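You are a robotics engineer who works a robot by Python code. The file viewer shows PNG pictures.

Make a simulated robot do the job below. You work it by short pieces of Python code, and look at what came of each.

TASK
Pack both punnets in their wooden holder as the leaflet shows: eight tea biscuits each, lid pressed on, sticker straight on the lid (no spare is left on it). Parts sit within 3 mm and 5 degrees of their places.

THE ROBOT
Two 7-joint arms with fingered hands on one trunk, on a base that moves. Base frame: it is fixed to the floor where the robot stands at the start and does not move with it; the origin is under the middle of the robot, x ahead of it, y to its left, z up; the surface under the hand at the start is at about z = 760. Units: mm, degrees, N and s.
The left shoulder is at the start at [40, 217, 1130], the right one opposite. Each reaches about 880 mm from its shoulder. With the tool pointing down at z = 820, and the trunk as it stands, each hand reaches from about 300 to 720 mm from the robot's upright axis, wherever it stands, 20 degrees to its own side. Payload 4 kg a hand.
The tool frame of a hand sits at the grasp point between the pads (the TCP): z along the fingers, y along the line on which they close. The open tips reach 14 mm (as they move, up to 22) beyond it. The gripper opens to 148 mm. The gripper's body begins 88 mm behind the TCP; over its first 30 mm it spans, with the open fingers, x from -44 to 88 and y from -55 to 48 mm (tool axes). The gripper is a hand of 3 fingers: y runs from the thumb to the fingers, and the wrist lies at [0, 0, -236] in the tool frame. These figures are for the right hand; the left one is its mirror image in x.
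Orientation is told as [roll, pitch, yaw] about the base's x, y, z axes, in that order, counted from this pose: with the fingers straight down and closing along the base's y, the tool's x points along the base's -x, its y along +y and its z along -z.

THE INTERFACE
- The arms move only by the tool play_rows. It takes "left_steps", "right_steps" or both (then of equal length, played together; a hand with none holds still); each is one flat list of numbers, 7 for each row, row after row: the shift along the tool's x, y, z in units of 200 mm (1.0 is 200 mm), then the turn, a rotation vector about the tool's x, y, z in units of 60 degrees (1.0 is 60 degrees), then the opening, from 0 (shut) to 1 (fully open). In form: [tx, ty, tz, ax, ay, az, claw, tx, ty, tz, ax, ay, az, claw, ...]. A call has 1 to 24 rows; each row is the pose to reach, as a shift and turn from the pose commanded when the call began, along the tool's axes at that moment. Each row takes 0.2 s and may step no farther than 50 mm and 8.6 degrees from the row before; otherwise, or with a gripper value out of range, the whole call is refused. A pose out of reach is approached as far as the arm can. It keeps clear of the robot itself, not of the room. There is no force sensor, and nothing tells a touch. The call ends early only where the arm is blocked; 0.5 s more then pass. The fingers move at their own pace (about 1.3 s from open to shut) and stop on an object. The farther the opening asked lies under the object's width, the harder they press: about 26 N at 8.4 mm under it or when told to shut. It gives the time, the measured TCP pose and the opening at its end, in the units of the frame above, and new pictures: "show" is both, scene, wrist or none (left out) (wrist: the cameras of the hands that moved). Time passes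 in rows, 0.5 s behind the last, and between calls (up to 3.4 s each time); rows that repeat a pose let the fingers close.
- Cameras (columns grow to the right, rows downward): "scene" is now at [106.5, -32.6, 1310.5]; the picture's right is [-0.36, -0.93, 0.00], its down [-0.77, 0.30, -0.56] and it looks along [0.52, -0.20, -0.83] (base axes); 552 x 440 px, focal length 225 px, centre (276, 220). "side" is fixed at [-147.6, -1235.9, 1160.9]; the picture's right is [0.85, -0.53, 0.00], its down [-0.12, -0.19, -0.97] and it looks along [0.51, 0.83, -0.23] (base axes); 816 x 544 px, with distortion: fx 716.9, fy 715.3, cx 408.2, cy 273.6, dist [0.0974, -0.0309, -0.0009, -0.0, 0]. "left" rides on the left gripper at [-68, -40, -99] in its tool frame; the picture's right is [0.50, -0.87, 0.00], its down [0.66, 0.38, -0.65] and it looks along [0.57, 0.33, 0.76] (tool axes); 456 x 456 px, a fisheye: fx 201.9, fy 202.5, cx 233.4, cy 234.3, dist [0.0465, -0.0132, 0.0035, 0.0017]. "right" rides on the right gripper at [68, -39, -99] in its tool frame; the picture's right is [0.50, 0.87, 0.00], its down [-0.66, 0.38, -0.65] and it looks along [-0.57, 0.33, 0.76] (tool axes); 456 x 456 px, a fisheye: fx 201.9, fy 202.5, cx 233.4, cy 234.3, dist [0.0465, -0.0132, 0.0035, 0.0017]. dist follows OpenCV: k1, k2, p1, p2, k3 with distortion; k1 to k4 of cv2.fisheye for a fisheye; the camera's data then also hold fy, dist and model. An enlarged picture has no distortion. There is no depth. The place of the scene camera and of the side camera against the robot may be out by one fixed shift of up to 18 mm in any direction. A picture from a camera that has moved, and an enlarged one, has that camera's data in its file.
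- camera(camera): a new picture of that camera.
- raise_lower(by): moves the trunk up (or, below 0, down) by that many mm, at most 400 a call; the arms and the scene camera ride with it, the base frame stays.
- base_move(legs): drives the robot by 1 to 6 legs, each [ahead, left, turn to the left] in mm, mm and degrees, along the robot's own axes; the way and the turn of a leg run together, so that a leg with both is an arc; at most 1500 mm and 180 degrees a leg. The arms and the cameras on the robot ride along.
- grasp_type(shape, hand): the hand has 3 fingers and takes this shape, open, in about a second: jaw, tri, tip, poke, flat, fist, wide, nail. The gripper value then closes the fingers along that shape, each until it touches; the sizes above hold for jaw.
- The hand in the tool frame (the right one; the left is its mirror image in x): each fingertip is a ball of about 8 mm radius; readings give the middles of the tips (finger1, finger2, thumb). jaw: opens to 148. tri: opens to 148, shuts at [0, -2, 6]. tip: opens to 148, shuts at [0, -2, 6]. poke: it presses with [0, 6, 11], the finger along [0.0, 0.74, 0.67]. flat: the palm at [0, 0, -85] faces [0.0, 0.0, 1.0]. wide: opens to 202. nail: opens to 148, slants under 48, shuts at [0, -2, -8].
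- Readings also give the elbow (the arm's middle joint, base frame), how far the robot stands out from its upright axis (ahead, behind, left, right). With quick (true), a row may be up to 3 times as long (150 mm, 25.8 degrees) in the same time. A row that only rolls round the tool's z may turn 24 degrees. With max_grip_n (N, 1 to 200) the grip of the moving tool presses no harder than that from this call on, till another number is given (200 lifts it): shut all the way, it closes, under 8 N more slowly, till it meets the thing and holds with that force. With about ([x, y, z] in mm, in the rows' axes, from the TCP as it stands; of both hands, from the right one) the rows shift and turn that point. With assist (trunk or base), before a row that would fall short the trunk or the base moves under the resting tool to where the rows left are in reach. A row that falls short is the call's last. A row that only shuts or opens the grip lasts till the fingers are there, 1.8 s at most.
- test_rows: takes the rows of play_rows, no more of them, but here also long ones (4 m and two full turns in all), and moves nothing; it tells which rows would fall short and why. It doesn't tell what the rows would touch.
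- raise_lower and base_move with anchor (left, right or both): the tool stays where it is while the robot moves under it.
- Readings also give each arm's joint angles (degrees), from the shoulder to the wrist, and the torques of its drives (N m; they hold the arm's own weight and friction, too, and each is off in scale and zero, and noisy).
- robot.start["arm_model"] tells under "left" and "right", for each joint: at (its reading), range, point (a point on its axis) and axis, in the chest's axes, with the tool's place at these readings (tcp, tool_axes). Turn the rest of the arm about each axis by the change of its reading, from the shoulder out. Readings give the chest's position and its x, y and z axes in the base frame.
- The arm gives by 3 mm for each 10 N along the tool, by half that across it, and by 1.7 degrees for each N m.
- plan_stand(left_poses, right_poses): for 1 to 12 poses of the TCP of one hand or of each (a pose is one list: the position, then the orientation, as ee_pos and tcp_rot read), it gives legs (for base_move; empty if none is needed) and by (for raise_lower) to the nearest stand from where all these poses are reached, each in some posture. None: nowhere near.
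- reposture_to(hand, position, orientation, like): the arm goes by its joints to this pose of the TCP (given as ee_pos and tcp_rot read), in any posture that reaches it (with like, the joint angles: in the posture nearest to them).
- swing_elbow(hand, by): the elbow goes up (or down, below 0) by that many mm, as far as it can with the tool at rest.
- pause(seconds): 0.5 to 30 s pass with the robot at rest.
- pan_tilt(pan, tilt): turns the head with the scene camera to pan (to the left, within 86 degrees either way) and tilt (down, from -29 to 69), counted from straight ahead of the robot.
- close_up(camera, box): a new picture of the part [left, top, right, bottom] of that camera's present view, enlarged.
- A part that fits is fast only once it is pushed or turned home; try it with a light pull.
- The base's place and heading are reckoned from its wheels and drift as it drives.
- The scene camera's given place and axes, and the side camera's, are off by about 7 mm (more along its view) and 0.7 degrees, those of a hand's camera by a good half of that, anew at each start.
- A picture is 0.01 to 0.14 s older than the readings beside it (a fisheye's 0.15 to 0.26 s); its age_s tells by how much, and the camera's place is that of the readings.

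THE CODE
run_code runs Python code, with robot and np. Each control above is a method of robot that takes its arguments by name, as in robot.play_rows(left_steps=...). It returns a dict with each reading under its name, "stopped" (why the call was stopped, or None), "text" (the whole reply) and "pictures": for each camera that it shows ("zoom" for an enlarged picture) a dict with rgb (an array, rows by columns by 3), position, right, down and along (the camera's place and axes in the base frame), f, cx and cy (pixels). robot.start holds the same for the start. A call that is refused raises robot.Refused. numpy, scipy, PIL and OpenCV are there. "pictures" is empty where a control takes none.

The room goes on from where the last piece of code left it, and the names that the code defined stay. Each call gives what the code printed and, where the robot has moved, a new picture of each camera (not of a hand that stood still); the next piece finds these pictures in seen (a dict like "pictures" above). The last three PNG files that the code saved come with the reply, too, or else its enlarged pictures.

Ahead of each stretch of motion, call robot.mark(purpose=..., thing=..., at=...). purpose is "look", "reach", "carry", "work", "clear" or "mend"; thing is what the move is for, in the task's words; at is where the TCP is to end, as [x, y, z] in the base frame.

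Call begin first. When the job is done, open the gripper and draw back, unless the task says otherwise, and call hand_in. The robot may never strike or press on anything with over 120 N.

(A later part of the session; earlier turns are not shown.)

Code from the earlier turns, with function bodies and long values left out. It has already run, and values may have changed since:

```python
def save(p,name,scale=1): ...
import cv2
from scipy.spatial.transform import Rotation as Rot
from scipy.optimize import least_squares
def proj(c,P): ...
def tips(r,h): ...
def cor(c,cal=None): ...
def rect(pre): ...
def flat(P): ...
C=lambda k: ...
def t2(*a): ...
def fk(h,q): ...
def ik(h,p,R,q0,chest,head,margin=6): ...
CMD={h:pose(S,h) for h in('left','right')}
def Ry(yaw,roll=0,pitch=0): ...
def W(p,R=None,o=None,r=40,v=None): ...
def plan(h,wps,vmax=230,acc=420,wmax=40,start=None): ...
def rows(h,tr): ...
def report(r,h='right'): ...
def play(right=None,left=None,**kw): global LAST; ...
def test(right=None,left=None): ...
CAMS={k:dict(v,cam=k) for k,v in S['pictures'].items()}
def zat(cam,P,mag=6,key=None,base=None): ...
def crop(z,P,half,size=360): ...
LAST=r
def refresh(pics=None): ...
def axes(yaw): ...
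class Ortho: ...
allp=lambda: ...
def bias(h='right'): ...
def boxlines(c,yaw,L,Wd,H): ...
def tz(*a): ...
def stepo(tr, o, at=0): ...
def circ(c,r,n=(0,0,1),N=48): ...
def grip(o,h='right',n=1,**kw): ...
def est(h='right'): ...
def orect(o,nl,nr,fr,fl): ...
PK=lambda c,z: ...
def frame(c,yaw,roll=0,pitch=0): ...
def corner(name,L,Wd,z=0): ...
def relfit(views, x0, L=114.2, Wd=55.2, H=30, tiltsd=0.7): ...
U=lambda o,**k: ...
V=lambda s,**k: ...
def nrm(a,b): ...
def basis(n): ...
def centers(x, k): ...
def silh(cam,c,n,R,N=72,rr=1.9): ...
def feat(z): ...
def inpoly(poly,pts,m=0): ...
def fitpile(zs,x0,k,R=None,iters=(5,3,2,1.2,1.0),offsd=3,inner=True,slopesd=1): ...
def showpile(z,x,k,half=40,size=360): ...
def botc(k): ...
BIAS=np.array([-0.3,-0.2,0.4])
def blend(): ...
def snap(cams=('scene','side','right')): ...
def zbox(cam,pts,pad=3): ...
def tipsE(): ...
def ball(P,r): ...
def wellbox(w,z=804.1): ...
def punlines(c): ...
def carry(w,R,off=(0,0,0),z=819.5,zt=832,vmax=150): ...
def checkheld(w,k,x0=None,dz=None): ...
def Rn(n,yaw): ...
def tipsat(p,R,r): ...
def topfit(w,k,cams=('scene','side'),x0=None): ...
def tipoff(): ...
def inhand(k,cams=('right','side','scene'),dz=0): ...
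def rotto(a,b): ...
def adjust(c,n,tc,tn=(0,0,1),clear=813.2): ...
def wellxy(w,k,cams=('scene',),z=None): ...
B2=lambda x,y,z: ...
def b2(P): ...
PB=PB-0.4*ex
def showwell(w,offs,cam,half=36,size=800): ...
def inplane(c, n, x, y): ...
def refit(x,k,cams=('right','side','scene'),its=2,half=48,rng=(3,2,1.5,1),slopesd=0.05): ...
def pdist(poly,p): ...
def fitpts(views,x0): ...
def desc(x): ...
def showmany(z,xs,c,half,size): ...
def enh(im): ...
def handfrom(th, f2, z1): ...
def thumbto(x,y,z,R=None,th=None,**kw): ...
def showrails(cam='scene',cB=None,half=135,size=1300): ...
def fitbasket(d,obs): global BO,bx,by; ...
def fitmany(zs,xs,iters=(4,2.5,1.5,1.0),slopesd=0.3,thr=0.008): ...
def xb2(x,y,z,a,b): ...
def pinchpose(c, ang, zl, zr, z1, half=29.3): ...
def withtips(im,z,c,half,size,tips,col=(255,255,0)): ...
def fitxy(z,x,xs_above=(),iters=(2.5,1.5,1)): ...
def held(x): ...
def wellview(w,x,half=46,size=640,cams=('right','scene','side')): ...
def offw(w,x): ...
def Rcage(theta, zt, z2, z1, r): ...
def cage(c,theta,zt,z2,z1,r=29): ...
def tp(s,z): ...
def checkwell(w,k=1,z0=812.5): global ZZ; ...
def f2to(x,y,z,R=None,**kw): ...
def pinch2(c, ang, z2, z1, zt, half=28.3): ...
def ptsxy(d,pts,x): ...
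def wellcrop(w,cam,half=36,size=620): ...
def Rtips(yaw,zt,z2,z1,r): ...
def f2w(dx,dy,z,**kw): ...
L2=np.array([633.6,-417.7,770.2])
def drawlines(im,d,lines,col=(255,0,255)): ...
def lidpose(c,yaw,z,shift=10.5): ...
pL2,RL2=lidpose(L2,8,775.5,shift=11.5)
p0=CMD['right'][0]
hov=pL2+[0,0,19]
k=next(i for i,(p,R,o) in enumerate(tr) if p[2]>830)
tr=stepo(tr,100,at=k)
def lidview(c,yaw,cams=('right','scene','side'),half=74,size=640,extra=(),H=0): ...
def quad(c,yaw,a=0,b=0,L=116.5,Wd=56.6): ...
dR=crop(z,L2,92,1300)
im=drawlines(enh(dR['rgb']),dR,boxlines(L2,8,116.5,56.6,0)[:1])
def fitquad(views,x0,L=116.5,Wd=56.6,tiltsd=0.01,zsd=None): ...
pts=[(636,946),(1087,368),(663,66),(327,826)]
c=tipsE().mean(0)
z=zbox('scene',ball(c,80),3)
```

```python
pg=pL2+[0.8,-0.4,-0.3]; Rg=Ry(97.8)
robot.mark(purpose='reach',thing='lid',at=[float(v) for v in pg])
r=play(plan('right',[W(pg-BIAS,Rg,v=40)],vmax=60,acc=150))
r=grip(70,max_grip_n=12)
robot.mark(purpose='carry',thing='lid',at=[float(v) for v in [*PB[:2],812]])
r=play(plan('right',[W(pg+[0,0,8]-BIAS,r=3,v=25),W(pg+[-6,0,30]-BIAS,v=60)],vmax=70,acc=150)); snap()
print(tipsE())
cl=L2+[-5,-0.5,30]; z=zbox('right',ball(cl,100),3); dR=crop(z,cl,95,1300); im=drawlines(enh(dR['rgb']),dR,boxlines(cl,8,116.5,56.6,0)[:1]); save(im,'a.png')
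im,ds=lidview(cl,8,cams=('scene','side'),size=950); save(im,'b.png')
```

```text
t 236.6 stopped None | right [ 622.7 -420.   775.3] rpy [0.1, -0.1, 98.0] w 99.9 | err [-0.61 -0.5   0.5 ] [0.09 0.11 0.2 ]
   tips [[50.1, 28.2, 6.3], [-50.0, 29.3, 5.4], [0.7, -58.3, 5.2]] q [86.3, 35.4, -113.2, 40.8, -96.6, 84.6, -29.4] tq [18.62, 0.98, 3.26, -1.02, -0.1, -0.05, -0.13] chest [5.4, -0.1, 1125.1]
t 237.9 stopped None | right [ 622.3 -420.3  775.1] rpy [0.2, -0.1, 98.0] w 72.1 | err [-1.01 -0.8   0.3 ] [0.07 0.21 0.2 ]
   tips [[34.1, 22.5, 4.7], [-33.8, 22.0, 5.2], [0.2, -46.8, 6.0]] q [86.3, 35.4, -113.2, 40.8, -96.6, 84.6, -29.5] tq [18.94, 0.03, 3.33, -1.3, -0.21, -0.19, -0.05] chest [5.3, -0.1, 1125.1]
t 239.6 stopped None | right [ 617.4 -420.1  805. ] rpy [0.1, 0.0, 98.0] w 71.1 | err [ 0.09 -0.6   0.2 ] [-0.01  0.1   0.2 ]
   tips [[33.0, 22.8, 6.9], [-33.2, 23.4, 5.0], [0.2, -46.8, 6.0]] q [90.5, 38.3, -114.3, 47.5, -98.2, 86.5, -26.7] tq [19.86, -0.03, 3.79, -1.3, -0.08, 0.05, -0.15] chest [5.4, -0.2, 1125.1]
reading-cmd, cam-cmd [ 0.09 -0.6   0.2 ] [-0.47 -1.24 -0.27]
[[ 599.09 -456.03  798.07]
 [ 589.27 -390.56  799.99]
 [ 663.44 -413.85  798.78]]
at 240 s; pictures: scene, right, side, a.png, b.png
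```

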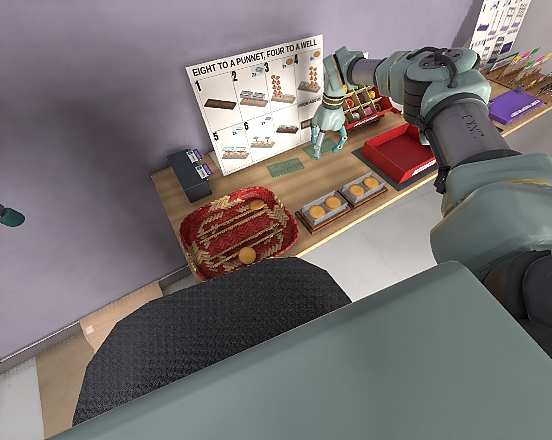

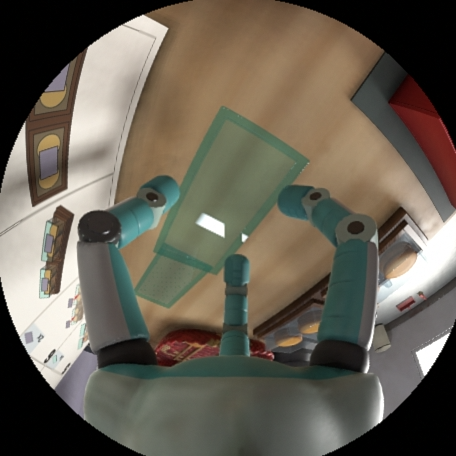

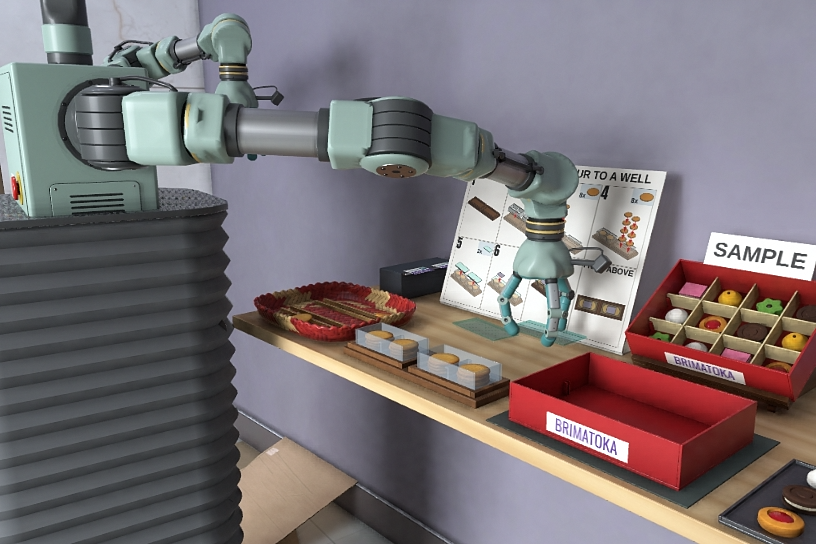

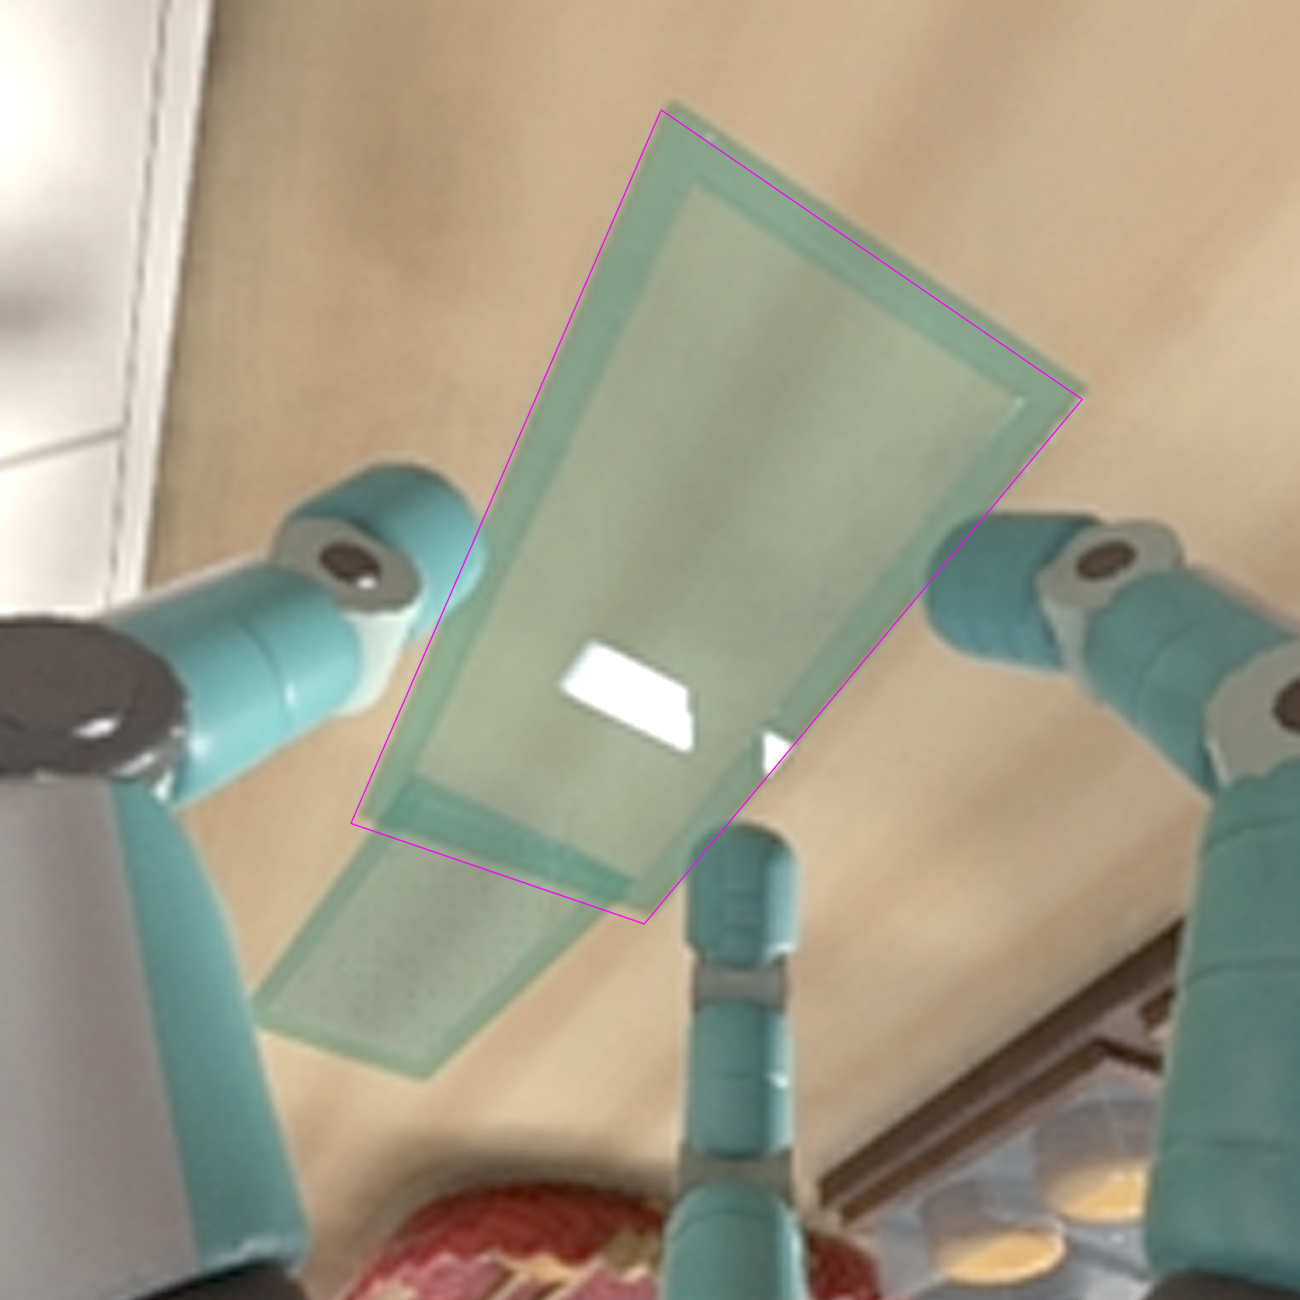

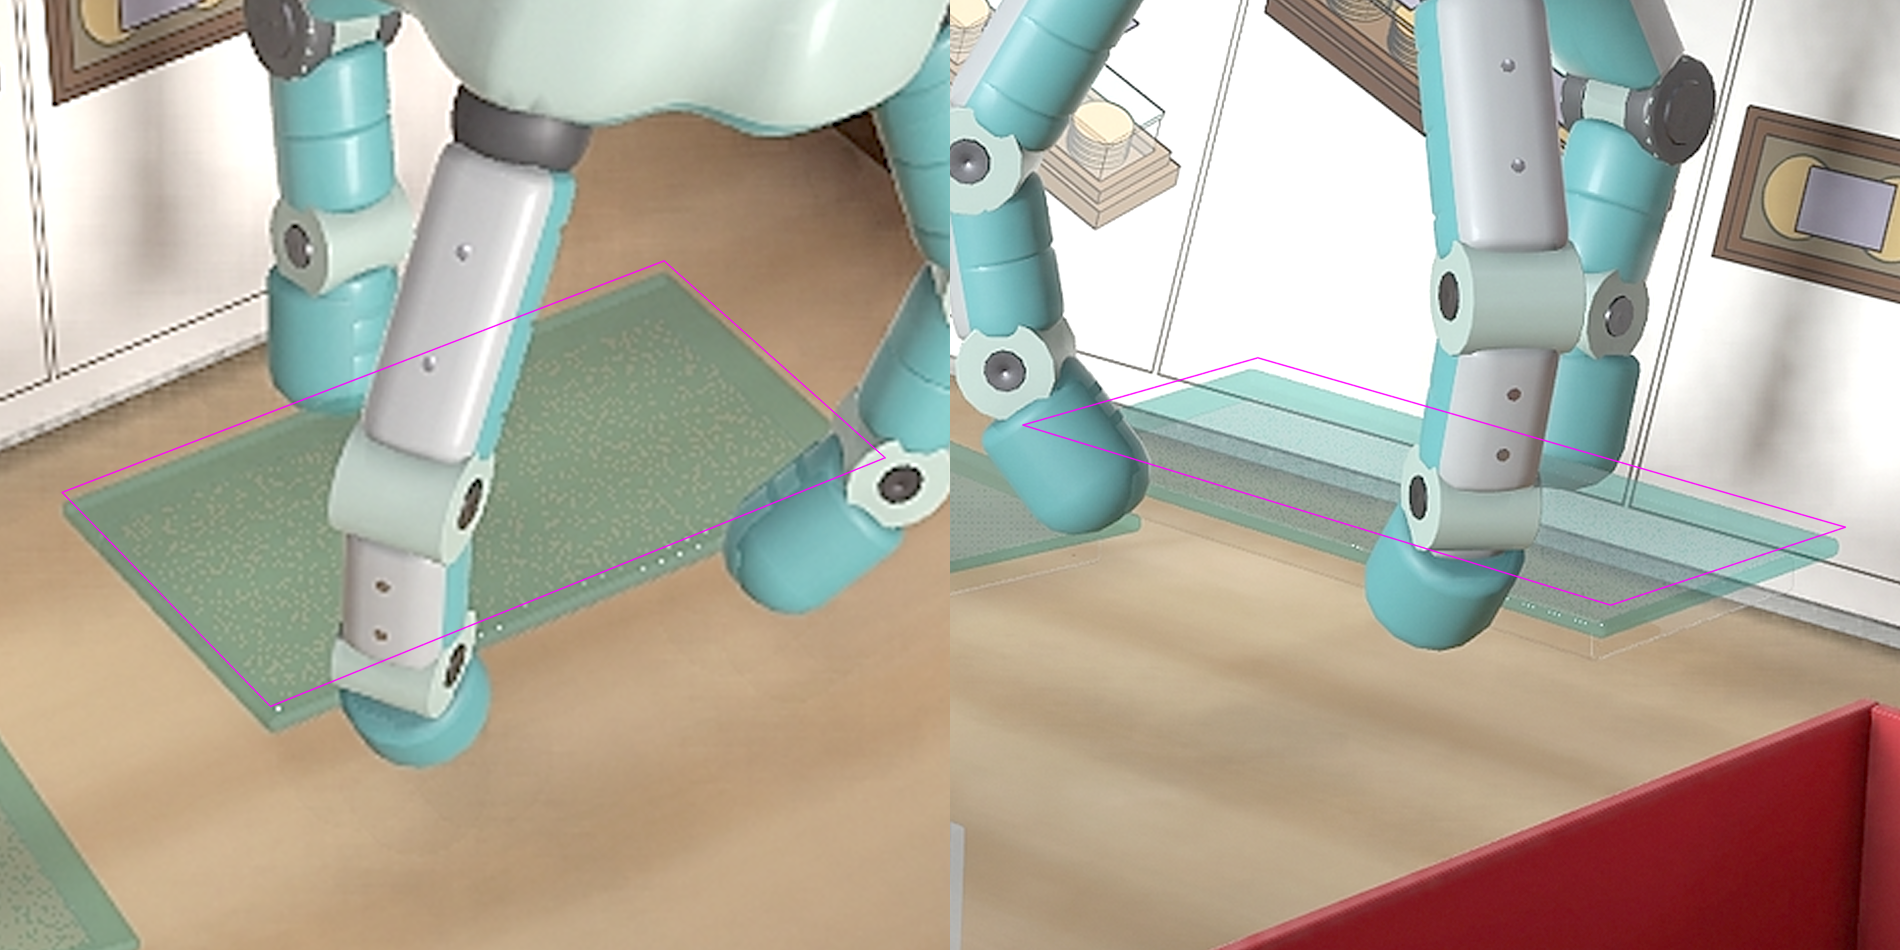

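```python
import inspect
xq=fitquad([(dR,[(646,912),(1087,387),(670,98),(358,815)][:3]+[None]),(ds[0],[(273,716),None,(668,273),(63,508)]),(ds[1],[None,(652,624),(888,541),(302,369)])],[628,-418.5,797.3,7.7,0,0],tiltsd=3)
print(dR['rgb'].shape, ds[0]['rgb'].shape)
def ov(d,x,extra=()):
    Q=quad(x[:3],x[3],x[4],x[5]); im=drawlines(enh(d['rgb']),d,[np.vstack([Q,Q[:1]])]); return drawlines(im,d,list(extra),(255,255,0))
save(ov(dR,xq),'a.png'); save(ov(ds[0],xq),'b.png'); save(ov(ds[1],xq),'c.png')
```

```text
quad [ 627.9 -418.7  797.9] yaw 7.89 tilt [-0.38 -0.12] rms 0.54
(1300, 1300, 3) (950, 950, 3)
at 240 s; pictures: a.png, b.png, c.png
```

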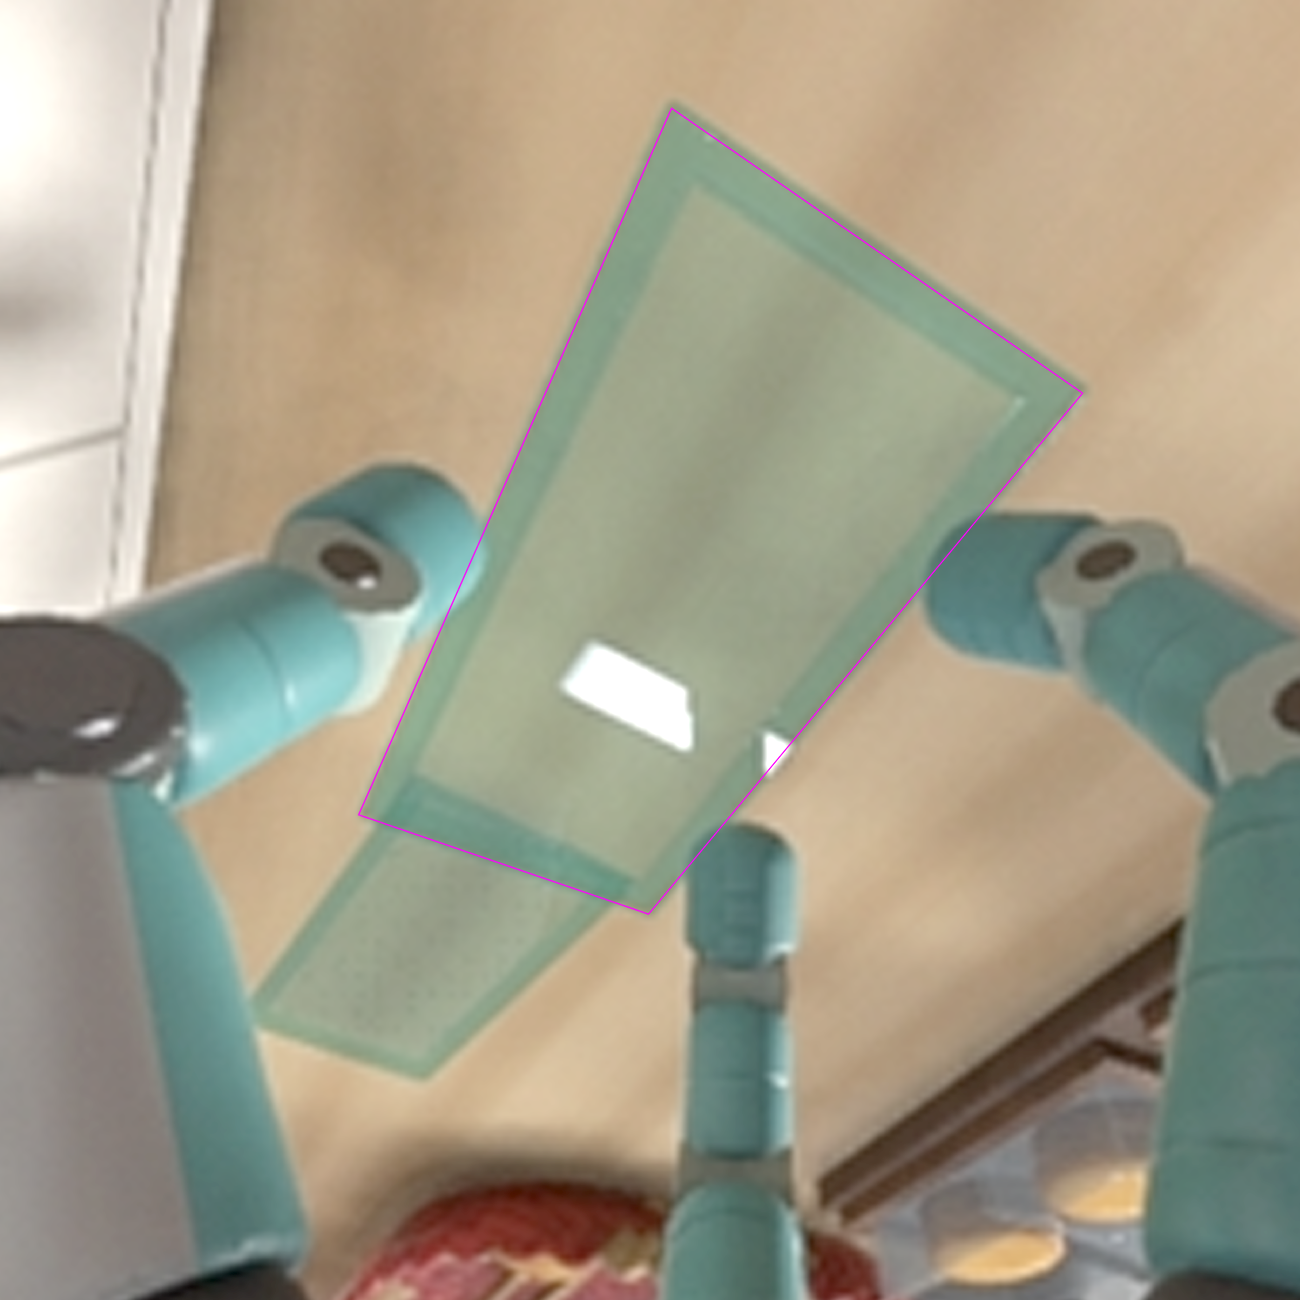

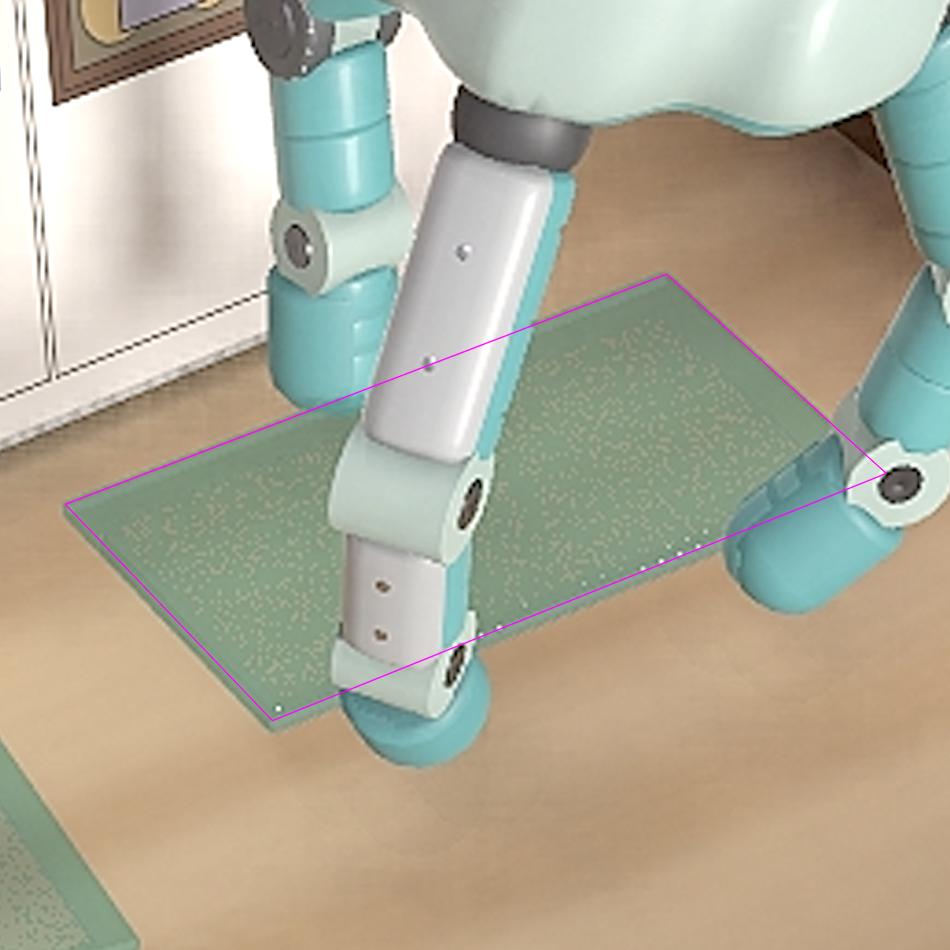

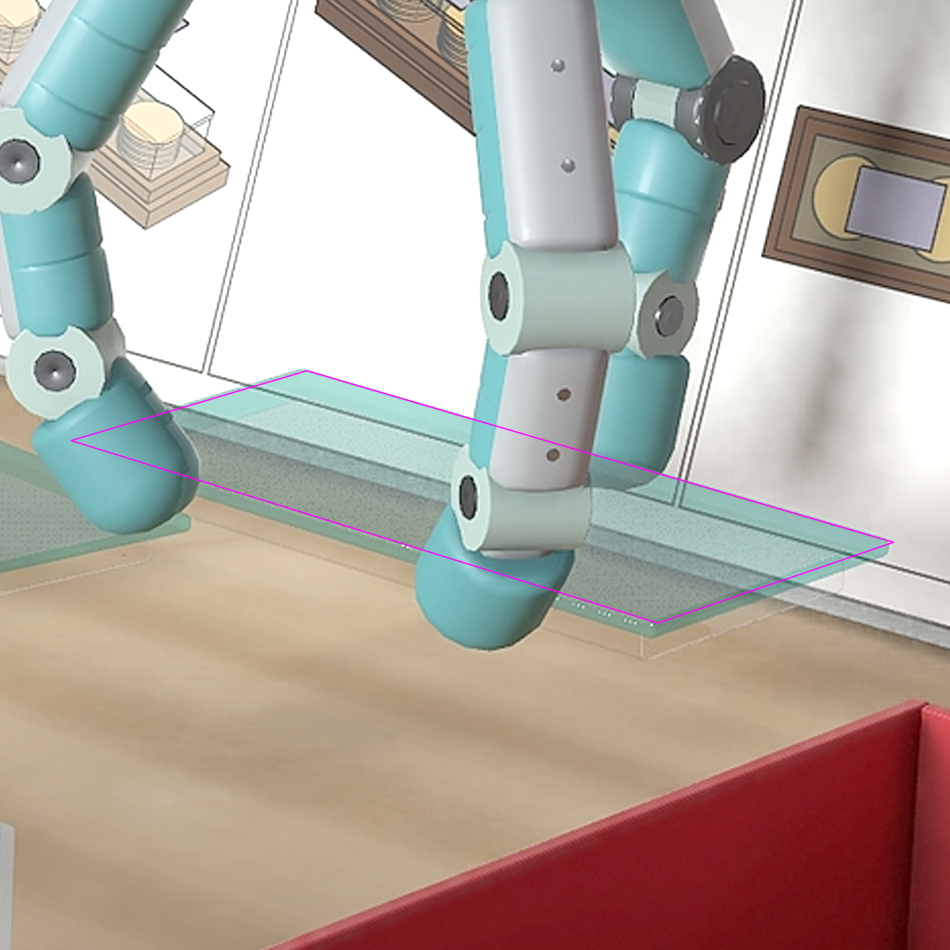

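```python
pC,RC=CMD['right']
LOFF=RC.T@(xq[:3]-pC); LROT=RC.T@frame(xq[:3],xq[3],0,0)[1] if False else None
dyaw=xq[3]-(97.8-90)
print(LOFF,dyaw)
Rh=Ry(100-dyaw); tgt=np.array([PB[0],PB[1],818.5]); ph=tgt-Rh@LOFF
print(ph)
tr=plan('right',[W([pC[0]-45,pC[1]-8,846],r=40),W([ph[0]+25,ph[1]+4,846],Rh,r=25),W(ph,Rh)],vmax=170)
test(tr)
robot.mark(purpose='carry',thing='lid for the right punnet',at=[float(v) for v in ph])
play(tr); snap()
im,ds=lidview(tgt,10,extra=punlines(PB),size=900)
for i,n in enumerate('abc'): save(im[:,i*900:(i+1)*900],n+'.png')
```

```text
[  0.61 -10.64   6.86] 0.08863852598805
[ 414.71 -458.79  825.36]
9 rows: every row is in reach
right fingertips at the last pose, as now bent (base frame): [[399.0, -495.0, 819.0], [386.0, -430.0, 819.0], [461.0, -451.0, 819.0]]
t 242.3 stopped None | right [ 413.6 -457.3  825.6] rpy [-0.1, -0.3, 99.8] w 71.0 | err [-1.11  1.49  0.24] [ 0.31 -0.05 -0.11]
   tips [[33.0, 22.8, 6.9], [-33.2, 23.4, 5.0], [0.2, -46.8, 6.0]] q [104.4, 74.7, -119.8, 104.6, -115.8, 87.1, -6.2] tq [10.44, -3.95, 6.08, 0.1, -0.07, -0.03, -0.11] chest [4.9, 0.6, 1125.3]
reading-cmd, cam-cmd [-1.11  1.49  0.24] [-1.23 -0.96 -0.12]
at 242 s; pictures: scene, right, side, a.png, b.png, c.png
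```

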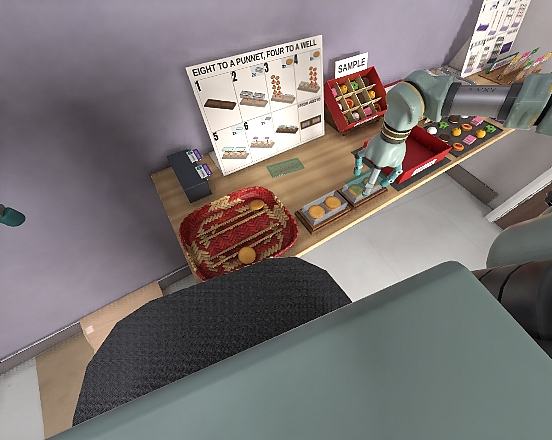

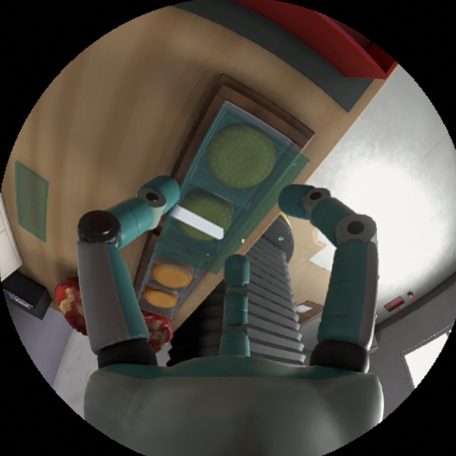

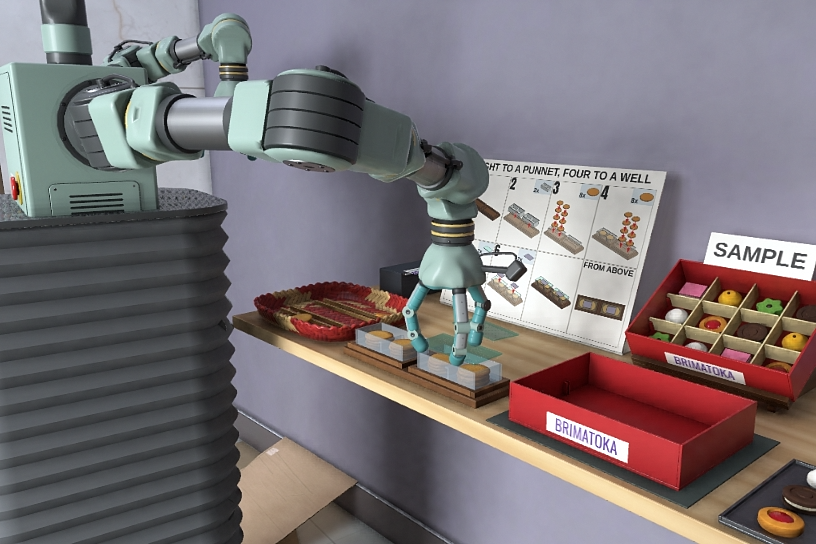

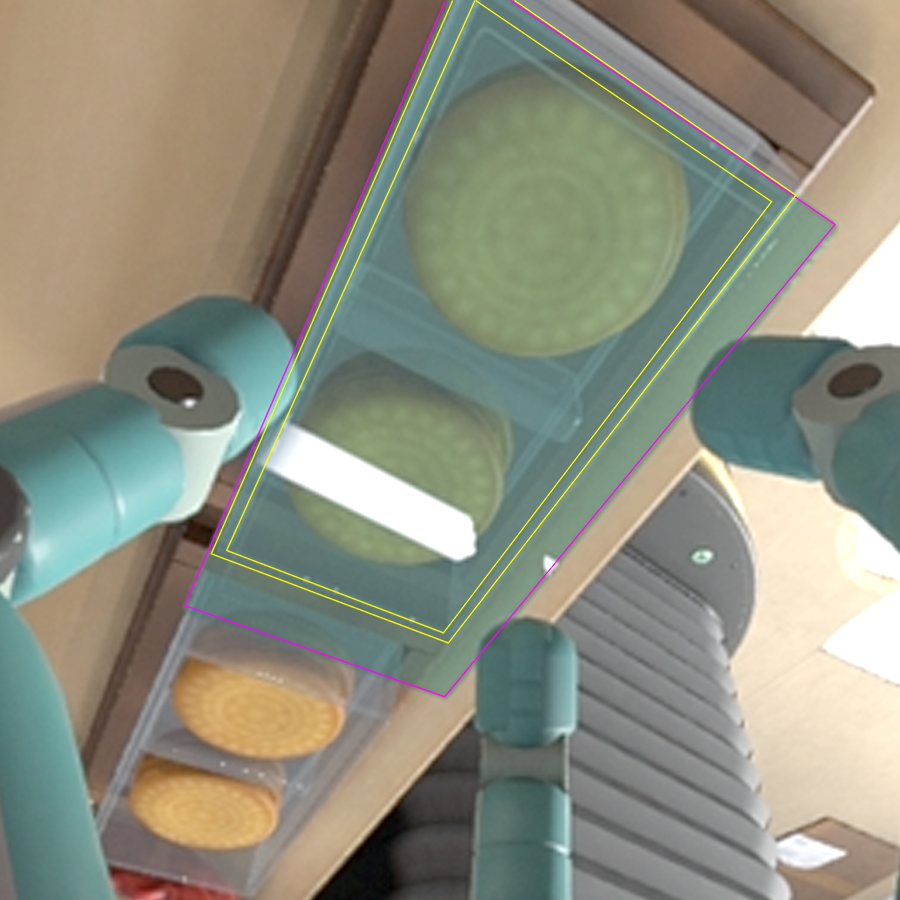

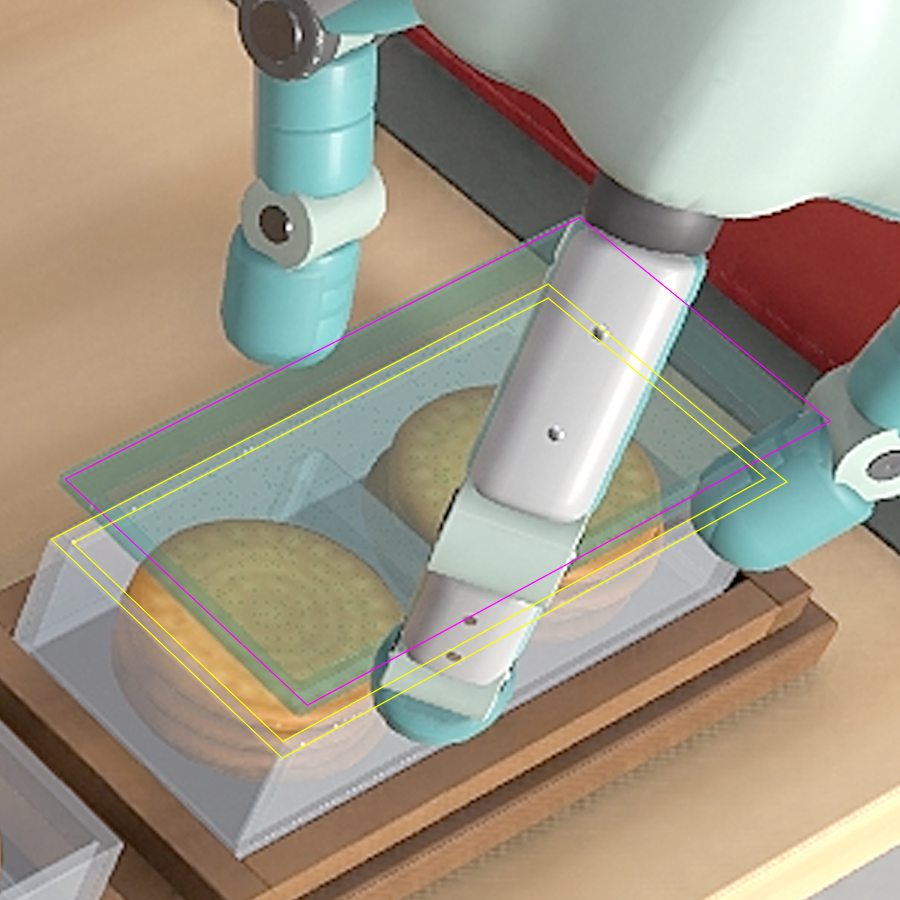

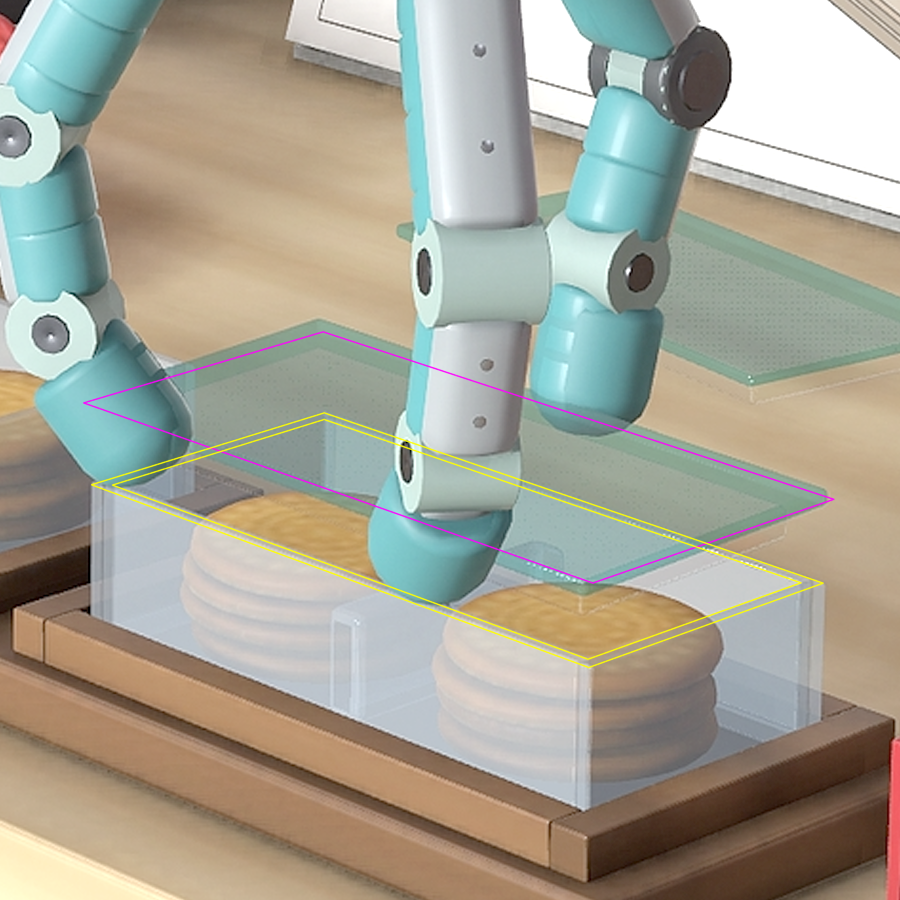

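```python
def cornerviews(lc,pc,cams=(('side',(1,2,3)),('scene',(0,3,2))),half=14,size=440,yaw=10,draw=True,tl=(0,0)):
    Q=quad(lc,yaw,*tl); P=quad(pc,10,0,0,114.2,55.2); rows_=[]; dd={}
    for cam,idx in cams:
        z=zbox(cam,ball((np.array(lc)+pc)/2,80),3); r=[]
        for i in idx:
            d=crop(z,(Q[i]+P[i])/2,half,size); dd[cam,i]=d; im=enh(d['rgb']).copy()
            if draw:
                for X,col in((Q[i],(255,0,255)),(P[i],(255,255,0))):
                    uv=proj(cor(d),X)[0]; cv2.circle(im,tuple(np.round((uv-.5)*16).astype(int)),40,col,-1,cv2.LINE_AA,4)
            r.append(im)
        rows_.append(np.hstack(r))
    return np.vstack(rows_),dd
im,dd=cornerviews(tgt,PB); save(im,'a.png')
for k,d in dd.items(): print(k,proj(cor(d),quad(tgt,10)[k[1]])[0].round(0),proj(cor(d),quad(PB,10,0,0,114.2,55.2)[k[1]])[0].round(0))
```

```text
('side', 1) [225. 117.] [215. 323.]
('side', 2) [234. 114.] [206. 326.]
('side', 3) [218. 109.] [222. 331.]
('scene', 0) [252. 154.] [189. 285.]
('scene', 3) [238. 141.] [202. 297.]
('scene', 2) [263. 128.] [177. 310.]
at 242 s; pictures: a.png
```

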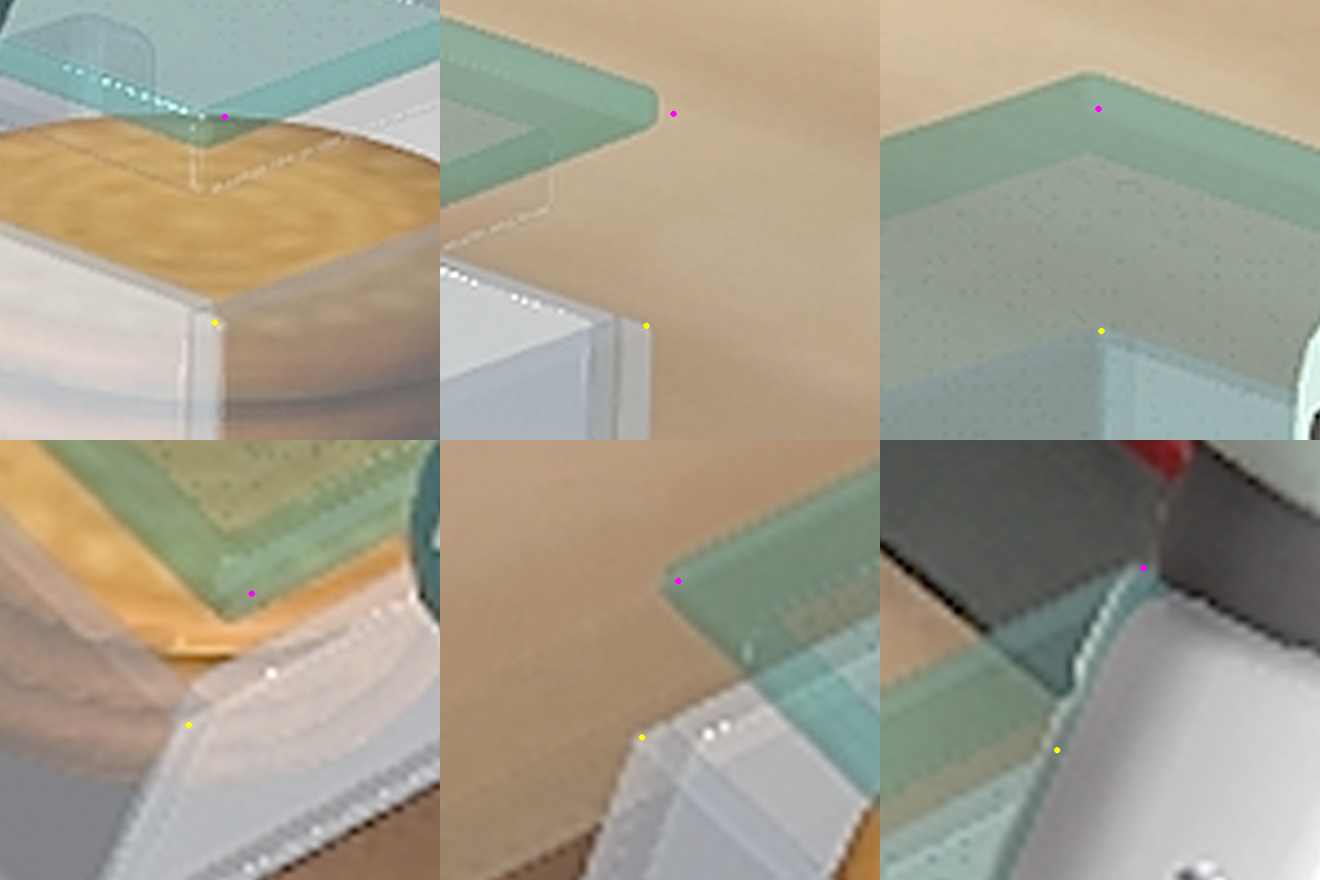

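```python
def relq(dd,obs,pc,x0,L=116.5,Wd=56.6,tiltsd=2):
    P=quad(pc,10,0,0,114.2,55.2); x0=np.array(x0,float)
    def f(x):
        Q=quad(x[:3],x[3],x[4],x[5],L,Wd); r=[]
        for (cam,i),(lu,pu) in obs.items():
            c=cor(dd[cam,i]); s=((Q[i]-c['position'])@c['along'])/c['f']
            off=np.zeros(2) if pu is None else np.array(pu)-proj(c,P[i])[0]
            r+=list((proj(c,Q[i])[0]+off-lu)*s)
        return np.array(r+[np.degrees(x[4])/tiltsd*.3,np.degrees(x[5])/tiltsd*.3])
    s=least_squares(f,x0,x_scale=[1,1,1,1,.02,.02]); x=s.x; e1,e2=axes(10)
    print("off x' y' z",np.round([(x[:3]-pc)@e1,(x[:3]-pc)@e2,x[2]-pc[2]],2),'yaw',round(x[3],2),'tilt',np.degrees(x[4:]).round(2),'res',s.fun.round(2)); print('corner z',quad(x[:3],x[3],x[4],x[5])[:,2].round(1)); return x
obs={('side',1):((204,119),(220,321)),('side',2):((221,95),(212,326)),('side',3):((207,70),(222,329)),('scene',0):((236,152),(187,278)),('scene',3):((224,131),(203,296))}
xl=relq(dd,obs,PB,[*tgt,10,0,0])
obs2={k:(v[0],None) for k,v in obs.items()}
xl2=relq(dd,obs2,PB,[*tgt,10,0,0])
z=zbox('right',ball(tgt,95),3); dR=crop(z,tgt+np.array([5,-20,0]),80,1300); 
save(ov(dR,xl,punlines(PB)),'a.png'); save(enh(dR['rgb']),'b.png')
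```

```text
off x' y' z [-0.12  1.59 15.08] yaw 9.82 tilt [-1.3  -0.75] res [ 0.2  -0.1  -0.17  0.1  -0.24  0.18 -0.27 -0.03  0.27 -0.23 -0.2  -0.11]
corner z [819.  818.  819.3 820.4]
off x' y' z [ 0.17  1.54 15.15] yaw 9.93 tilt [-1.1  -0.82] res [ 0.23 -0.12 -0.27  0.11 -0.14  0.18 -0.11  0.08  0.11 -0.32 -0.17 -0.12]
corner z [819.3 818.  819.2 820.5]
at 242 s; pictures: a.png, b.png
```

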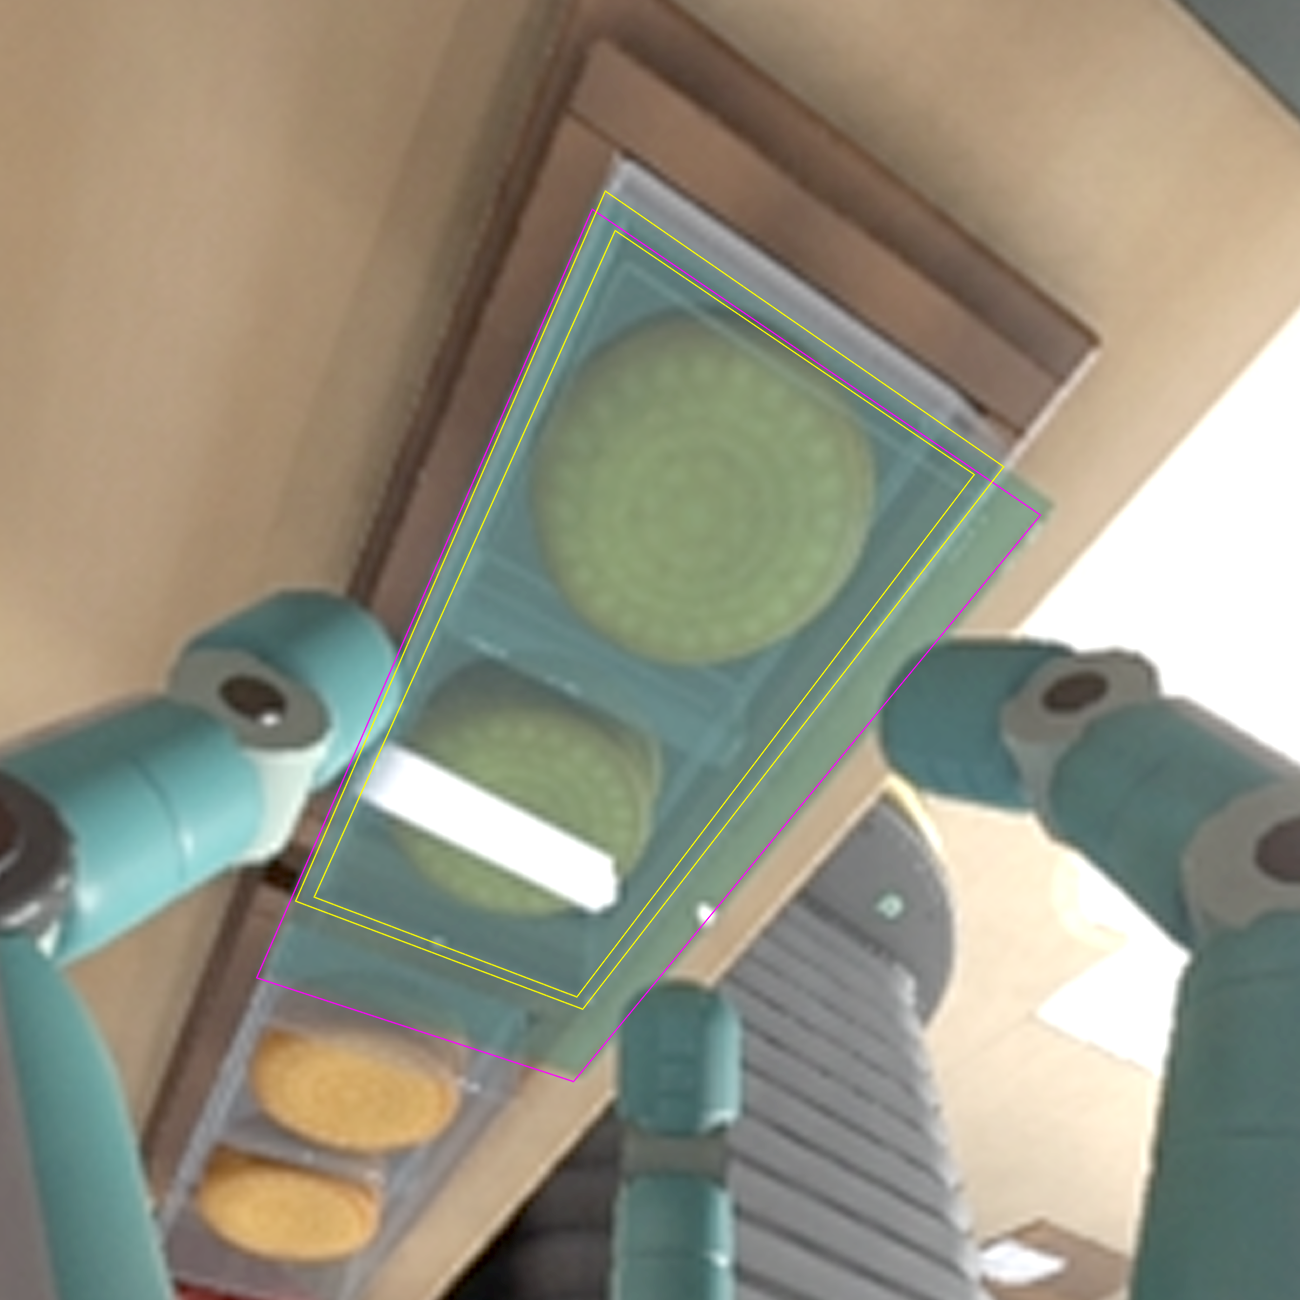

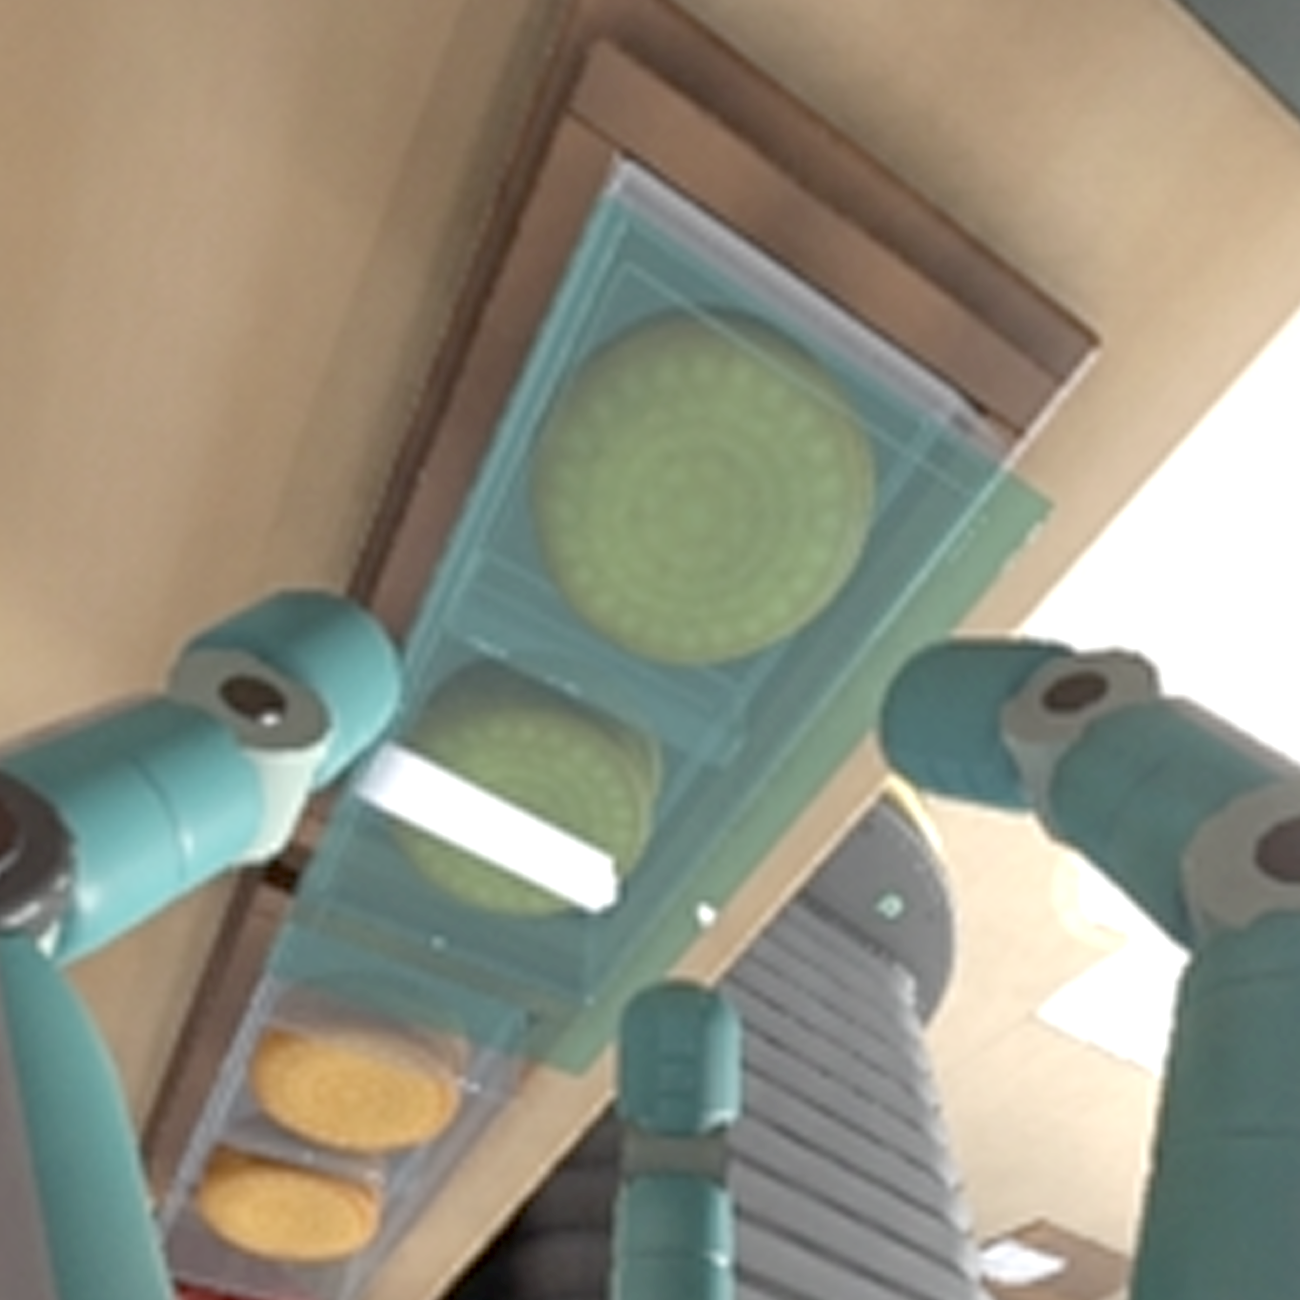

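```python
def lidto(x,c,yaw=10):
    # hand pose that brings the lid (fit x) level to centre c
    p,R=CMD['right']; n=nrm(x[4],x[5]); Q=Rot.from_euler('z',yaw-x[3],degrees=True).as_matrix()@rotto(n,np.array([0,0,1.]))
    return np.array(c)+Q@(p-x[:3]),Q@R
xl=(xl+xl2)/2
p1,R1=lidto(xl,[PB[0],PB[1],815.0]); p2=p1-[0,0,815-806.3]
print(p1,p2,CMD['right'][0])
tr=plan('right',[W(p1,R1,r=1.0,v=20),W(p2,R1,v=14)],vmax=30)
print(len(tr))
robot.mark(purpose='carry',thing='lid onto the right punnet',at=[float(v) for v in p2])
play(tr); snap()
tg2=np.array([PB[0],PB[1],806.6])
im,dd=cornerviews(tg2,PB); save(im,'a.png')
im,ds=lidview(tg2,10,cams=('side','scene'),size=900); save(enh(ds[0]['rgb']),'b.png')
```

```text
[ 415.09 -460.27  821.39] [ 415.09 -460.27  812.69] [ 414.71 -458.79  825.36]
5
t 243.6 stopped None | right [ 414.9 -460.   814.2] rpy [1.3, 0.6, 99.9] w 71.0 | err [-0.19  0.27  1.51] [-0.03 -0.02 -0.14]
   tips [[33.1, 23.2, 5.8], [-33.2, 23.4, 5.0], [0.2, -46.8, 6.0]] q [102.6, 73.1, -120.2, 103.1, -115.9, 86.5, -5.9] tq [9.77, -3.97, 5.84, 0.17, -0.1, -0.17, -0.04] chest [4.8, 0.7, 1125.3]
reading-cmd, cam-cmd [-0.19  0.27  1.51] [0.56 0.37 0.61]
at 244 s; pictures: scene, right, side, a.png, b.png
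```

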